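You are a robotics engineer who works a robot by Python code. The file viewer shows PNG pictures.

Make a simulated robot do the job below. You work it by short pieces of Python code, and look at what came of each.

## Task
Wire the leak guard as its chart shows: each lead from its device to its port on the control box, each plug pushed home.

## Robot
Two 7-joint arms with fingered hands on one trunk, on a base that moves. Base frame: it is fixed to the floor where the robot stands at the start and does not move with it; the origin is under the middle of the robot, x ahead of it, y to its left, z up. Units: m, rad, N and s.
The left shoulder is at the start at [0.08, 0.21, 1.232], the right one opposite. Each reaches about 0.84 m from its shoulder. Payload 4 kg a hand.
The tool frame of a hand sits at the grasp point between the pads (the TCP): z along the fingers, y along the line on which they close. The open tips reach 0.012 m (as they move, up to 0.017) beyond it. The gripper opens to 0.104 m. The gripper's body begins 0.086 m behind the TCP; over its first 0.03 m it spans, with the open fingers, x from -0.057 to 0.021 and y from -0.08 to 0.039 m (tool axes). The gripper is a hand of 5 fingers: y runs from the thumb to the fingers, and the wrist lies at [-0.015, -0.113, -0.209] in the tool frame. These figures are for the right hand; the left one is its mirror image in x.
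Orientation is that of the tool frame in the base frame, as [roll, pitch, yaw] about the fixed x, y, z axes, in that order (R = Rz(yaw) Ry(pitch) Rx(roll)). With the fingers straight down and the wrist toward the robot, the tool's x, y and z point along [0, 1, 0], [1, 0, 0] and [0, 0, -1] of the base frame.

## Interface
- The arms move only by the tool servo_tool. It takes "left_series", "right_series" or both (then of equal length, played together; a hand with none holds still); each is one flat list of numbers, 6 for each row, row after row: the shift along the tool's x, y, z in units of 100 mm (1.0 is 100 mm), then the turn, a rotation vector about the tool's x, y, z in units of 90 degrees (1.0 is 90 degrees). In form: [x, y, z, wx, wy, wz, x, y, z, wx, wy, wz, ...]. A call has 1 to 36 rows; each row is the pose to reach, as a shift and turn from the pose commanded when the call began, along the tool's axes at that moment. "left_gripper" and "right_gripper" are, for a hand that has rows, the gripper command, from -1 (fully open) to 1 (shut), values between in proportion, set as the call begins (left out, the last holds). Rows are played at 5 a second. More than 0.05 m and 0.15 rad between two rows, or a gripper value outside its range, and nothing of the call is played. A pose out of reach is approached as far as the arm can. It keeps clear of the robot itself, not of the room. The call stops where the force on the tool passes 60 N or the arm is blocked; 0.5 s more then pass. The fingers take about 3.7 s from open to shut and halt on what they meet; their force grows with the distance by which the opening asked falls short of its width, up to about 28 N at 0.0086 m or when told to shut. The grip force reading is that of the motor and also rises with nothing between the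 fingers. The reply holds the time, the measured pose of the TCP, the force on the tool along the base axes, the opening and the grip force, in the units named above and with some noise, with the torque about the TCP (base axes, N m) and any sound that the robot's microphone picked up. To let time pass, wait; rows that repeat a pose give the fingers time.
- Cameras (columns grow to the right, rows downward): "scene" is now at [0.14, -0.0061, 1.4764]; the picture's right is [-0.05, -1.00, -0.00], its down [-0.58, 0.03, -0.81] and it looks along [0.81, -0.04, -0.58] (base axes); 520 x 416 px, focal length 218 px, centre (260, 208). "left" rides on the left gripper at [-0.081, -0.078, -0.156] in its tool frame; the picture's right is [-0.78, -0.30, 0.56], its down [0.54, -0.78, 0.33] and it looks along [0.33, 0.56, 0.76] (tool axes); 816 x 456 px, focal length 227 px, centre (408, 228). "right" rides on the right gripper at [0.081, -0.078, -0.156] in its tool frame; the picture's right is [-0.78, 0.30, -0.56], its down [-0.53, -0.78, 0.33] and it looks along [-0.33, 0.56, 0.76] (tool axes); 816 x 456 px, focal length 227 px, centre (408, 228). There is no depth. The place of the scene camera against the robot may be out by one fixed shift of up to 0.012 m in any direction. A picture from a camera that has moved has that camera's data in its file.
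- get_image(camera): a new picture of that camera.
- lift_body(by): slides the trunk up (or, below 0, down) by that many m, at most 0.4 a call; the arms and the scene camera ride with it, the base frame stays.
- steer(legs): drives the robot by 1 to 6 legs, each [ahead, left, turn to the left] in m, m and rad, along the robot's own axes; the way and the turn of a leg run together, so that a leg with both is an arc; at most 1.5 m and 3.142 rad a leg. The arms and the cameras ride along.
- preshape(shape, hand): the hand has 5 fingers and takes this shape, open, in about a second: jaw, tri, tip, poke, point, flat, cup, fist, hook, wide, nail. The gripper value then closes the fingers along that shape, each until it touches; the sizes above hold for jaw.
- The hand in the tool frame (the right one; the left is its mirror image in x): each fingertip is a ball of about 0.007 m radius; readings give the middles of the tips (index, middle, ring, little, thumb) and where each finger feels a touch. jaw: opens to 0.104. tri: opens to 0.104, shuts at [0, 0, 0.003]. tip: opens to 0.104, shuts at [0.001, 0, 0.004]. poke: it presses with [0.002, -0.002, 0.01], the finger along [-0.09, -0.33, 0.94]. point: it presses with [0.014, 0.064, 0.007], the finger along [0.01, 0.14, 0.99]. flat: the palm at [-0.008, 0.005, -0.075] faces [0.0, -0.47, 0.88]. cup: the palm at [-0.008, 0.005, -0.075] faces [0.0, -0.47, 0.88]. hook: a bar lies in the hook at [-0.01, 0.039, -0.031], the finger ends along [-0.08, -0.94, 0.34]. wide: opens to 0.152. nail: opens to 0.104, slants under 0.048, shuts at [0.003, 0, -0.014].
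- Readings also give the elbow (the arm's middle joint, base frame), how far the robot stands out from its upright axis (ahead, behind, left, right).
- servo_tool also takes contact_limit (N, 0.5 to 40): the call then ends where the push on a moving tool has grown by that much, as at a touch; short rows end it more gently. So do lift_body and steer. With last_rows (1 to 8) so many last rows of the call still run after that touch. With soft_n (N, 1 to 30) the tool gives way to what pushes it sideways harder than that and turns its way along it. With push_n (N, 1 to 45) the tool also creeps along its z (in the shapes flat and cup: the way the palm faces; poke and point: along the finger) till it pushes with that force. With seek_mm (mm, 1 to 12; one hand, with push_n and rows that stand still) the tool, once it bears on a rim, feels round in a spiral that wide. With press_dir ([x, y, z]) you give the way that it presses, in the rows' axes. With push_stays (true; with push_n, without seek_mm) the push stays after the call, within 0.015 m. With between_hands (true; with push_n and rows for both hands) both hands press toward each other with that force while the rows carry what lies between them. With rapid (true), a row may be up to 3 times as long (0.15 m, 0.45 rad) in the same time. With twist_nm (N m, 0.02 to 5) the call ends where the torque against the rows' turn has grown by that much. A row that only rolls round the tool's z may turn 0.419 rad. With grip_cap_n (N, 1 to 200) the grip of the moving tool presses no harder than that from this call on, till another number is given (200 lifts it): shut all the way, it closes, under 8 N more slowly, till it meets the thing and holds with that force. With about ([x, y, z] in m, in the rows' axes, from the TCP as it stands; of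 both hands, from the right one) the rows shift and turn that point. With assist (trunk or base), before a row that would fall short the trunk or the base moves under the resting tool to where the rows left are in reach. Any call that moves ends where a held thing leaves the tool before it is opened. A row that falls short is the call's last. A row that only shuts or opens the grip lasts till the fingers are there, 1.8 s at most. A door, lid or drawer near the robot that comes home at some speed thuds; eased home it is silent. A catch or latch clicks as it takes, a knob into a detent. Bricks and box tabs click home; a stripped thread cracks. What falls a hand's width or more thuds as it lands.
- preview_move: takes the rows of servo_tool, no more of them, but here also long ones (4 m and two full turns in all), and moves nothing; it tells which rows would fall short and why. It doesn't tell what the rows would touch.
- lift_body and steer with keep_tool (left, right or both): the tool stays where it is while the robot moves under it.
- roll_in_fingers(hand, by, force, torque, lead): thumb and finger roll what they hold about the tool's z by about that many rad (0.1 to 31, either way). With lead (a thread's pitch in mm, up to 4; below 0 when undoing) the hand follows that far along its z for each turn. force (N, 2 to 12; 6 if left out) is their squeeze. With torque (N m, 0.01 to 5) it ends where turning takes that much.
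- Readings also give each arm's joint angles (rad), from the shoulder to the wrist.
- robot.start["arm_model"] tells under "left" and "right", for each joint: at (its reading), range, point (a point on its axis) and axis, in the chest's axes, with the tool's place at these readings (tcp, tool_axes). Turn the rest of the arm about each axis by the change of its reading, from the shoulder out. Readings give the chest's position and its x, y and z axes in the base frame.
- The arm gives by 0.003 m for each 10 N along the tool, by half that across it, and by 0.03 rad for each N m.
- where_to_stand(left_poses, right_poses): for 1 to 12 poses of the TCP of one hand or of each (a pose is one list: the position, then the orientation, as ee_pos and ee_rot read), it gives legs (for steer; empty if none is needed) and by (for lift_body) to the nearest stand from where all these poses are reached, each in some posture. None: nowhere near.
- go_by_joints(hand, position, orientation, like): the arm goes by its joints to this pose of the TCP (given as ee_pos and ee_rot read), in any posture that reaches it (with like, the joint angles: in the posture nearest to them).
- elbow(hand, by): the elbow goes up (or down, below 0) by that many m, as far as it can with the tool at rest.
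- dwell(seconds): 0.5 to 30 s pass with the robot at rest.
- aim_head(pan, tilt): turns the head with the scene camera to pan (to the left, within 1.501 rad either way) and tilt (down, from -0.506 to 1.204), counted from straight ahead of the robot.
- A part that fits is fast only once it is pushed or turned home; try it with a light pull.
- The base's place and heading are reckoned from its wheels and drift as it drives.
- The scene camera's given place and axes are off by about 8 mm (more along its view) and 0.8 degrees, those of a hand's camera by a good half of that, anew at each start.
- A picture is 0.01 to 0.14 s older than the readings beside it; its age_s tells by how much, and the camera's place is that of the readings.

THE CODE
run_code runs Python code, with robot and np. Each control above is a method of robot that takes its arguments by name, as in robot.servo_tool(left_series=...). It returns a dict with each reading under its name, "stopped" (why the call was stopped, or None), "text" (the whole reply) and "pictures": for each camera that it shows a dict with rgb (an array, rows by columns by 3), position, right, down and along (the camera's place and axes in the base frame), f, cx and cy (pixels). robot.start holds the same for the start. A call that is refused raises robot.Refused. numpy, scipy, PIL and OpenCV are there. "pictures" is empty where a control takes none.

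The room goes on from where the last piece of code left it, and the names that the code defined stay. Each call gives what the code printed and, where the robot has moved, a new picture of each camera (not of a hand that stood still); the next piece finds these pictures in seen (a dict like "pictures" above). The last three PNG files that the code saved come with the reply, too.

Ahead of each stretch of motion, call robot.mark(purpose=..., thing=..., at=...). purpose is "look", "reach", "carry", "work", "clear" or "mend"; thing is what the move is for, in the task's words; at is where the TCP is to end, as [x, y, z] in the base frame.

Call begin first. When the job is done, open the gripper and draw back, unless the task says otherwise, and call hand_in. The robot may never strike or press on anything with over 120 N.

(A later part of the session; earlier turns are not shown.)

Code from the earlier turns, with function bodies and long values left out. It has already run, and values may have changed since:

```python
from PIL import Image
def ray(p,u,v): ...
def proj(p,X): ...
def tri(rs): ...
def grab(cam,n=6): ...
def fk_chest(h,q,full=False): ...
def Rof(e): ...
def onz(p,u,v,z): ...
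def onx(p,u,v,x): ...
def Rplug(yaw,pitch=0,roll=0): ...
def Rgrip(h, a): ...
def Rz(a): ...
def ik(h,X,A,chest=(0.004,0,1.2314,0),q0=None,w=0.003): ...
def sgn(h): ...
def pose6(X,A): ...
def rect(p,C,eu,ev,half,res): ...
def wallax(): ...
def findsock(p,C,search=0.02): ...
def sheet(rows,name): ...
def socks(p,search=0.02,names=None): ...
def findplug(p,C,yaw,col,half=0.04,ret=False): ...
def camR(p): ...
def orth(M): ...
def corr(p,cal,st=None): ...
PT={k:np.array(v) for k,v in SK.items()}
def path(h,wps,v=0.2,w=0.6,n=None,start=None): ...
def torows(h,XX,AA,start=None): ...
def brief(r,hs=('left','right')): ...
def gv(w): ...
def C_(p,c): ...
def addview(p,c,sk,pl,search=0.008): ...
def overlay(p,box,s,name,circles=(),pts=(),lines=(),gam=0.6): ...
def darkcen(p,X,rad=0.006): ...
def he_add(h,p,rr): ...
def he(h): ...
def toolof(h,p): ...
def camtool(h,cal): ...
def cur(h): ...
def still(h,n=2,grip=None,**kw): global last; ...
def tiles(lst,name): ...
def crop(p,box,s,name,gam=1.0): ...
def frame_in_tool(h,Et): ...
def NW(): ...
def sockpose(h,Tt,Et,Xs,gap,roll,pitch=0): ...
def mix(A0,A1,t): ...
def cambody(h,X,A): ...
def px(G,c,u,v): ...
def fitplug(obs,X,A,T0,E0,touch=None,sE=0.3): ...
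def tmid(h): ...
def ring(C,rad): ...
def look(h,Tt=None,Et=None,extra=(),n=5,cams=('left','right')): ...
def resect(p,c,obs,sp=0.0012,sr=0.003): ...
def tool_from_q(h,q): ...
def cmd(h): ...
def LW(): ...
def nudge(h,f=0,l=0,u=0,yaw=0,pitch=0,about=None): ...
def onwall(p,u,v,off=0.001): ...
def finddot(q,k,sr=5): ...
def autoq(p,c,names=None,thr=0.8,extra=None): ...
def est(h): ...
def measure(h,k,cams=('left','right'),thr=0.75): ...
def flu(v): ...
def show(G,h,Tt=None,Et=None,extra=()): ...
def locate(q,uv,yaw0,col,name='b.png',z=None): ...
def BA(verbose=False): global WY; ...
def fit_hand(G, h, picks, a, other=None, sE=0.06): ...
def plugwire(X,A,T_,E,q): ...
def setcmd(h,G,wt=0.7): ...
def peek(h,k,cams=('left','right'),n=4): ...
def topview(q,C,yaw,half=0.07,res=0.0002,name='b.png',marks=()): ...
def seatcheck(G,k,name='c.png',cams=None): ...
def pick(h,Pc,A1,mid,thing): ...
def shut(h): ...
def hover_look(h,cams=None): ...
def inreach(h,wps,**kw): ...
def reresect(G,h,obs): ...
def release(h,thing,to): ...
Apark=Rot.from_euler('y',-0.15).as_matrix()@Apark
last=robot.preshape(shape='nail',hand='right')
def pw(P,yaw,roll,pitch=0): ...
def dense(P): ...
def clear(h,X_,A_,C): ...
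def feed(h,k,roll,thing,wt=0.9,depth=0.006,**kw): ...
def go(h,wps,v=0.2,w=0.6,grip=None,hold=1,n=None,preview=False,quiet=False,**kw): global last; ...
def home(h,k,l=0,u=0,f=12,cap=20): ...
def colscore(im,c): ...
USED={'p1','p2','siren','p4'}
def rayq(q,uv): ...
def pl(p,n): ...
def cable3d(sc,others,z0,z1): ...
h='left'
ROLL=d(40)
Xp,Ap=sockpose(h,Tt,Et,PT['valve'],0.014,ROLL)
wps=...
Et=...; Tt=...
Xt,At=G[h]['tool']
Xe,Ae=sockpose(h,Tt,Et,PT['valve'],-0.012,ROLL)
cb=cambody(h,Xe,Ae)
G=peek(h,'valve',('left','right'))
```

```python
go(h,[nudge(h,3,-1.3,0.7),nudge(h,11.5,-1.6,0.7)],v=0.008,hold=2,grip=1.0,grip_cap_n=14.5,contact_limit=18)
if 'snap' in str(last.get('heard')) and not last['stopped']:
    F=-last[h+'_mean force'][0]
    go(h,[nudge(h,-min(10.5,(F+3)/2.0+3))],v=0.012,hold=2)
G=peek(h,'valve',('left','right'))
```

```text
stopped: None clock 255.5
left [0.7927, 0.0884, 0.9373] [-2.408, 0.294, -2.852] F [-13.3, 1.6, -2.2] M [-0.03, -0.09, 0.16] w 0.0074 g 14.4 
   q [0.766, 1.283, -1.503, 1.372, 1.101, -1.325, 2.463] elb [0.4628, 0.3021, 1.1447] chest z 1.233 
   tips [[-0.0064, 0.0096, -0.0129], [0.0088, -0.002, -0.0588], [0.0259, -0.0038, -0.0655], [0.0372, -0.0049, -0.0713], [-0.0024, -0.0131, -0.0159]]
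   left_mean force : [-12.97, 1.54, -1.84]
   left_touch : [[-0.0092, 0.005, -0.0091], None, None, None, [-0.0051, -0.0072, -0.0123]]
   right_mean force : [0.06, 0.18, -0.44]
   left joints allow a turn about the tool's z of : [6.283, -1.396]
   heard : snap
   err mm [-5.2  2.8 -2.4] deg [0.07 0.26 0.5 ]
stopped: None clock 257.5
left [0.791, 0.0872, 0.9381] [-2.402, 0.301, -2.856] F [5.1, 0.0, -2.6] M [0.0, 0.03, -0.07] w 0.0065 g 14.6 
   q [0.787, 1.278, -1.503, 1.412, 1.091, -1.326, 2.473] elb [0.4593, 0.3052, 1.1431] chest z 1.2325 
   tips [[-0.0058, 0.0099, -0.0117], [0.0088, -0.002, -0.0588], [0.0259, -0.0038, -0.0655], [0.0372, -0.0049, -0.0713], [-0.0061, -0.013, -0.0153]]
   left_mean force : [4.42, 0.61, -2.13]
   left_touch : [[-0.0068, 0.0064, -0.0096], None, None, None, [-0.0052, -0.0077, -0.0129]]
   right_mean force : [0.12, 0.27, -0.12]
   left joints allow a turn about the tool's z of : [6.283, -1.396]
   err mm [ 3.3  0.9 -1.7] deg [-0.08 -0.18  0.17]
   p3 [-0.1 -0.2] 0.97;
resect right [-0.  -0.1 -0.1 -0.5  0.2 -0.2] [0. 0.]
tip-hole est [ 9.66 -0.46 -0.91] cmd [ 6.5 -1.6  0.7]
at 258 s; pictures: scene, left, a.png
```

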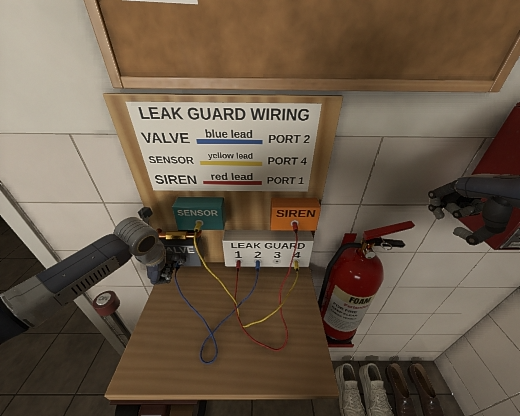

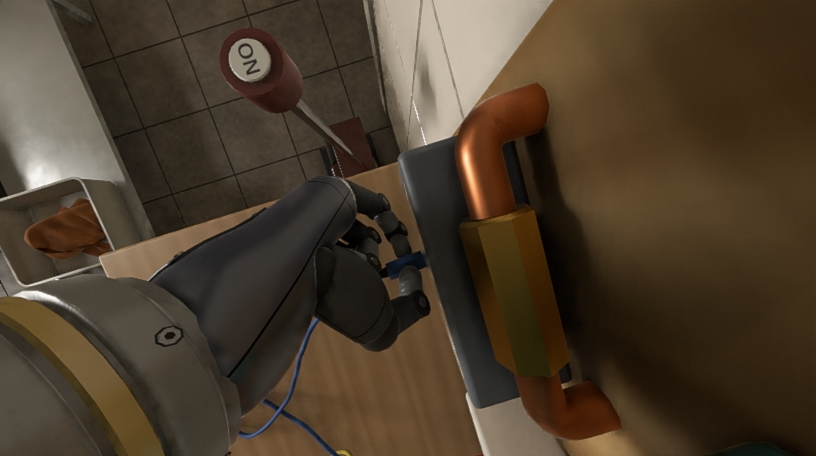

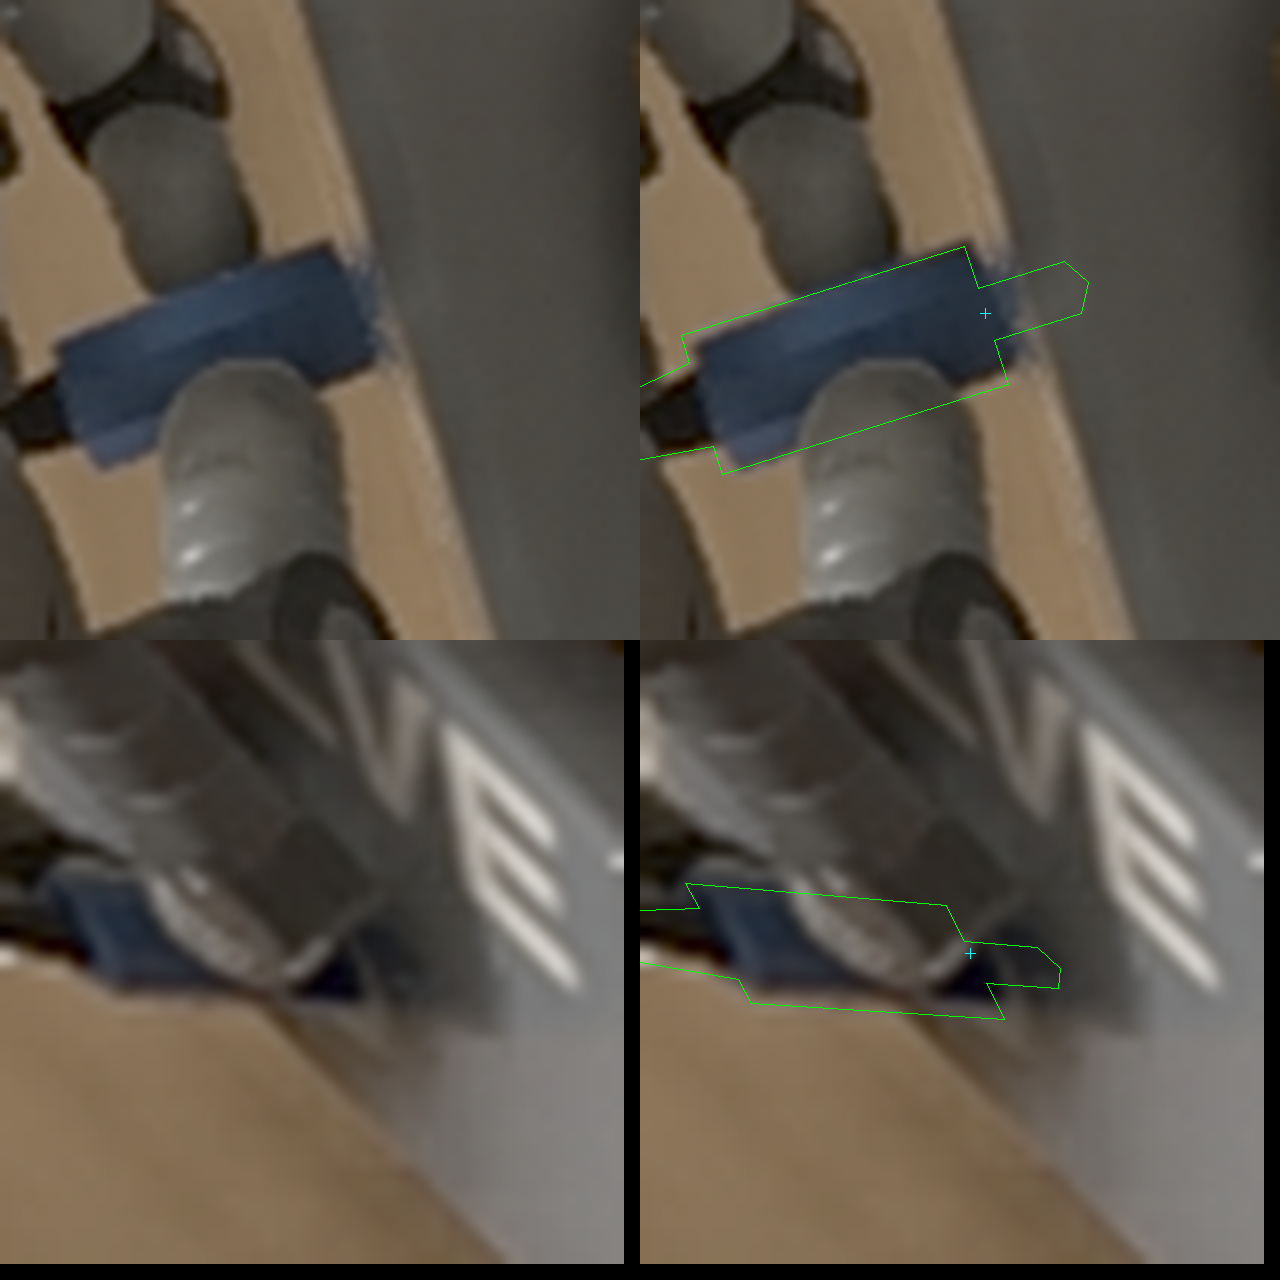

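```python
X,A=cmd(h); Xb=X-A[:,2]*0.035-NW()*0.02
Xend=np.array([0.62,0.19,1.13]); Aend=mix(A,Apark,0.5)
wps=[(Xb,A),((0.70,0.155,1.04),mix(A,Aend,0.4)),(Xend,Aend)]
assert inreach(h,wps,v=0.13,w=0.5)
Xb,A=release(h,"blue plug in the valve",Xend); USED.add('valve')
assert last[h+'_width']>0.02
wps[0]=(Xb,A)
go(h,wps,v=0.13,w=0.5,hold=1)
G={c:grab(c,6) for c in ('left','right','scene')}
for c in G: autoq(G[c],c,['p3'],0.8)
ims=[]
for k,c in (('valve','left'),('sensor','left'),('siren','right'),('p1','right'),('p2','left'),('p4','right')):
    seatcheck(G,k,'/tmp/s.bmp',cams=(c,)); ims.append(Image.open('/tmp/s.bmp').resize((430,430)))
o=Image.new('RGB',(1290,860))
for i,im in enumerate(ims): o.paste(im,(430*(i%3),430*(i//3)))
o.save('c.png')
tiles([(G['scene'],(110,90,350,390),4)],'a.png')
```

```text
err mm [ 0.1  0.2 -1. ] deg [-0.05 -0.19  0.34]
0.0254 None [0.7, 0.2, 0.8]
stopped: None clock 263.7
left [0.6198, 0.1901, 1.1281] [-2.933, 0.368, 2.444] F [-0.4, 0.9, 0.4] M [0.0, 0.02, 0.02] w 0.0254 g 0.1 
   q [1.454, 1.637, -1.162, 2.051, 1.407, -1.513, 1.552] elb [0.2849, 0.3888, 1.2442] chest z 1.2331 
   tips [[-0.0024, 0.0204, -0.0125], [0.0086, -0.0042, -0.0463], [0.0243, -0.0067, -0.0548], [0.0361, -0.0087, -0.0609], [-0.0029, -0.0219, -0.0152]]
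   left joints allow a turn about the tool's z of : [3.316, -0.524]
   err mm [-0.8 -0.1 -2. ] deg [-0.23 -0.07  0.02]
   p3 [-0.6  2. ] 0.96;
resect left [ 0.8  0.1  0.3 -0.4 -2.2  1.9] [ 0.  -0.1]
   p3 [-0.1 -0.2] 0.96;
resect right [-0.  -0.1 -0.1 -0.5  0.2 -0.2] [0. 0.]
   p3 [0.1 0. ] 0.91;
resect scene [ 0.   0.1 -0.   0.3 -0.   0.2] [-0.  0.]
at 264 s; pictures: scene, left, c.png, a.png
```

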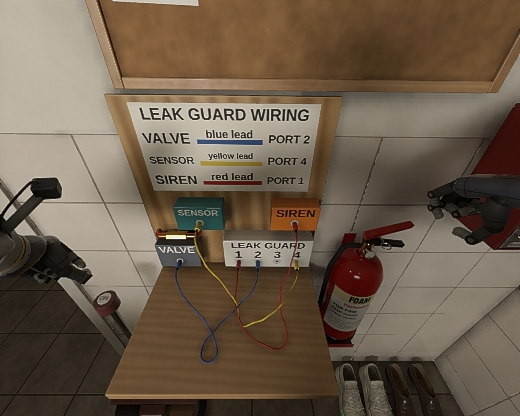

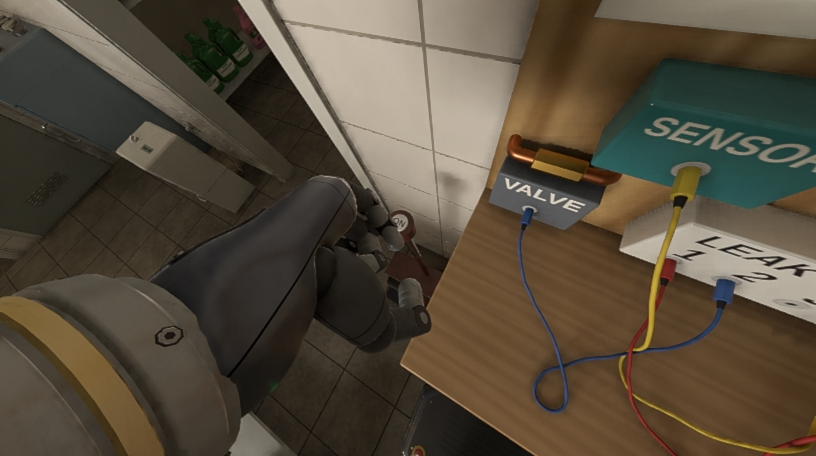

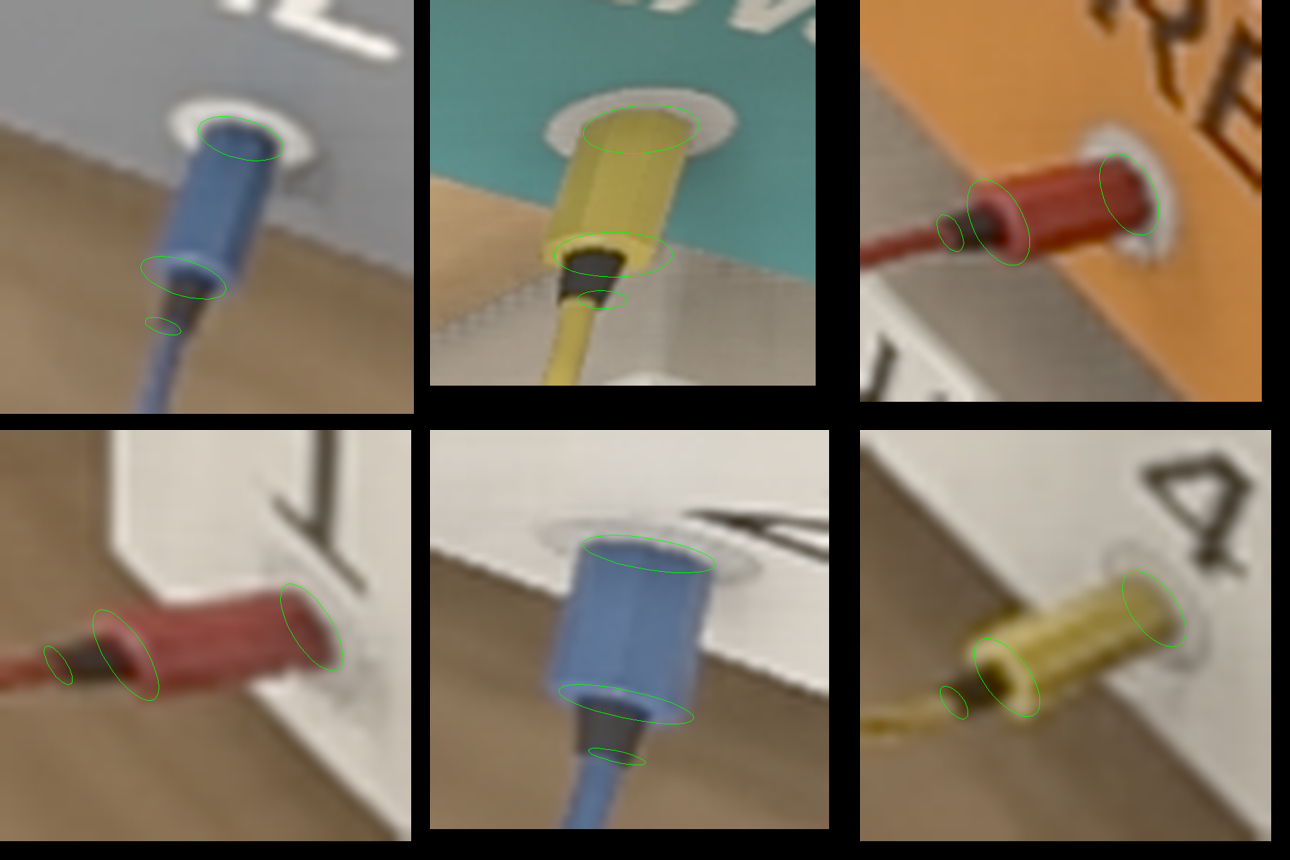

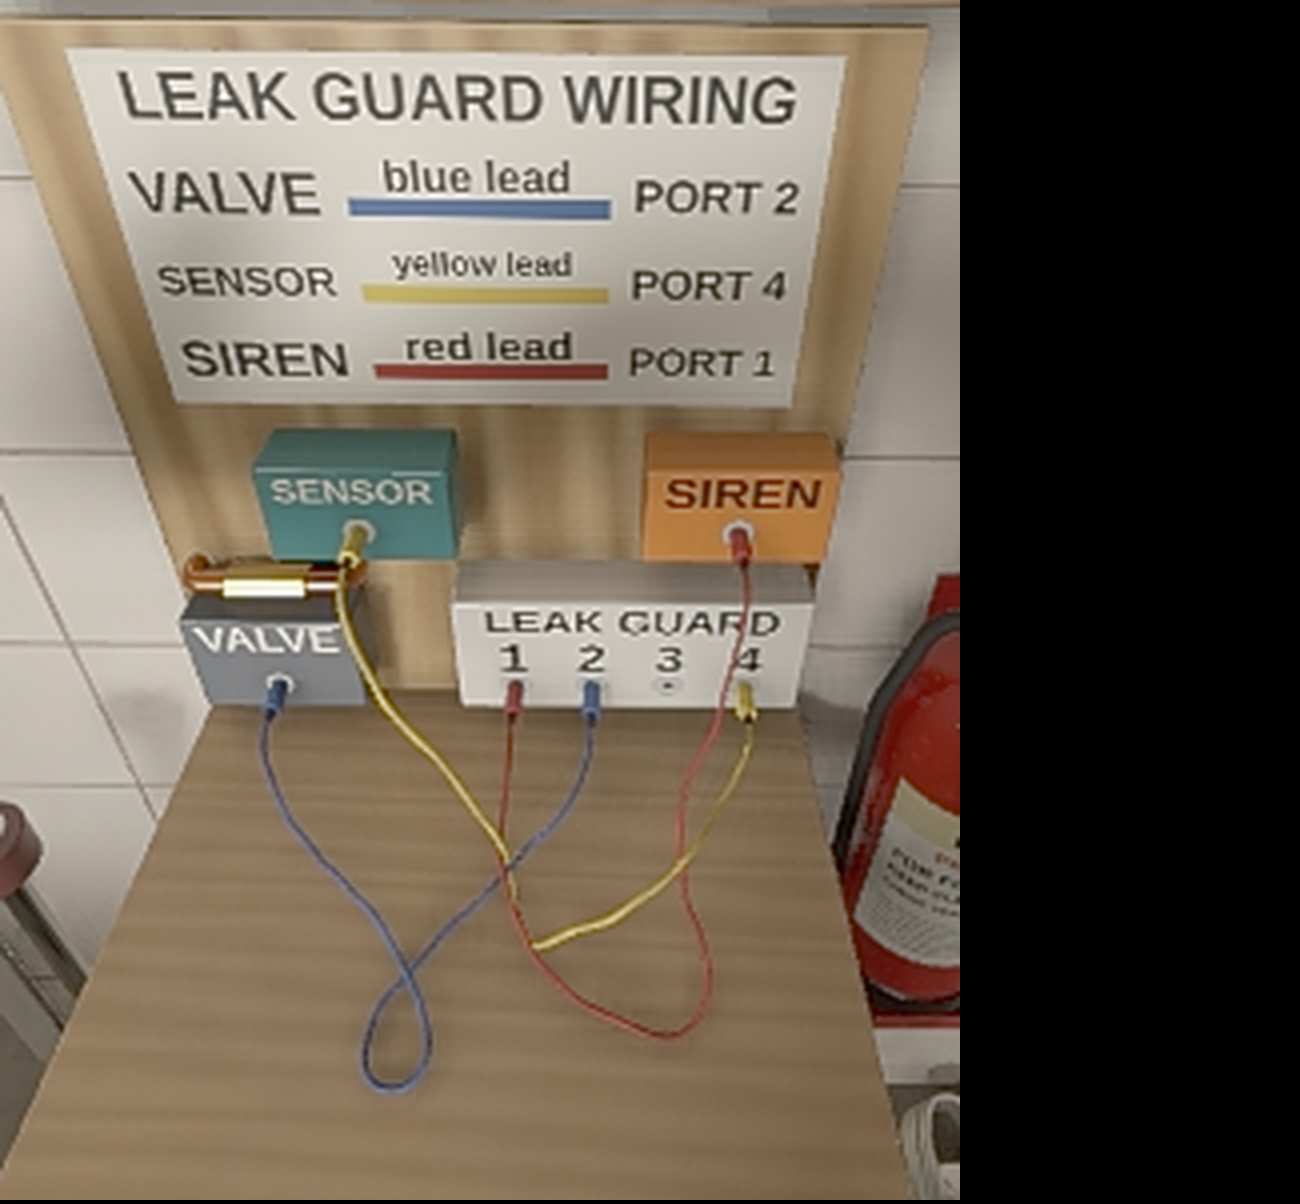

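Request:
hand_in()

```text
Handed in.
```

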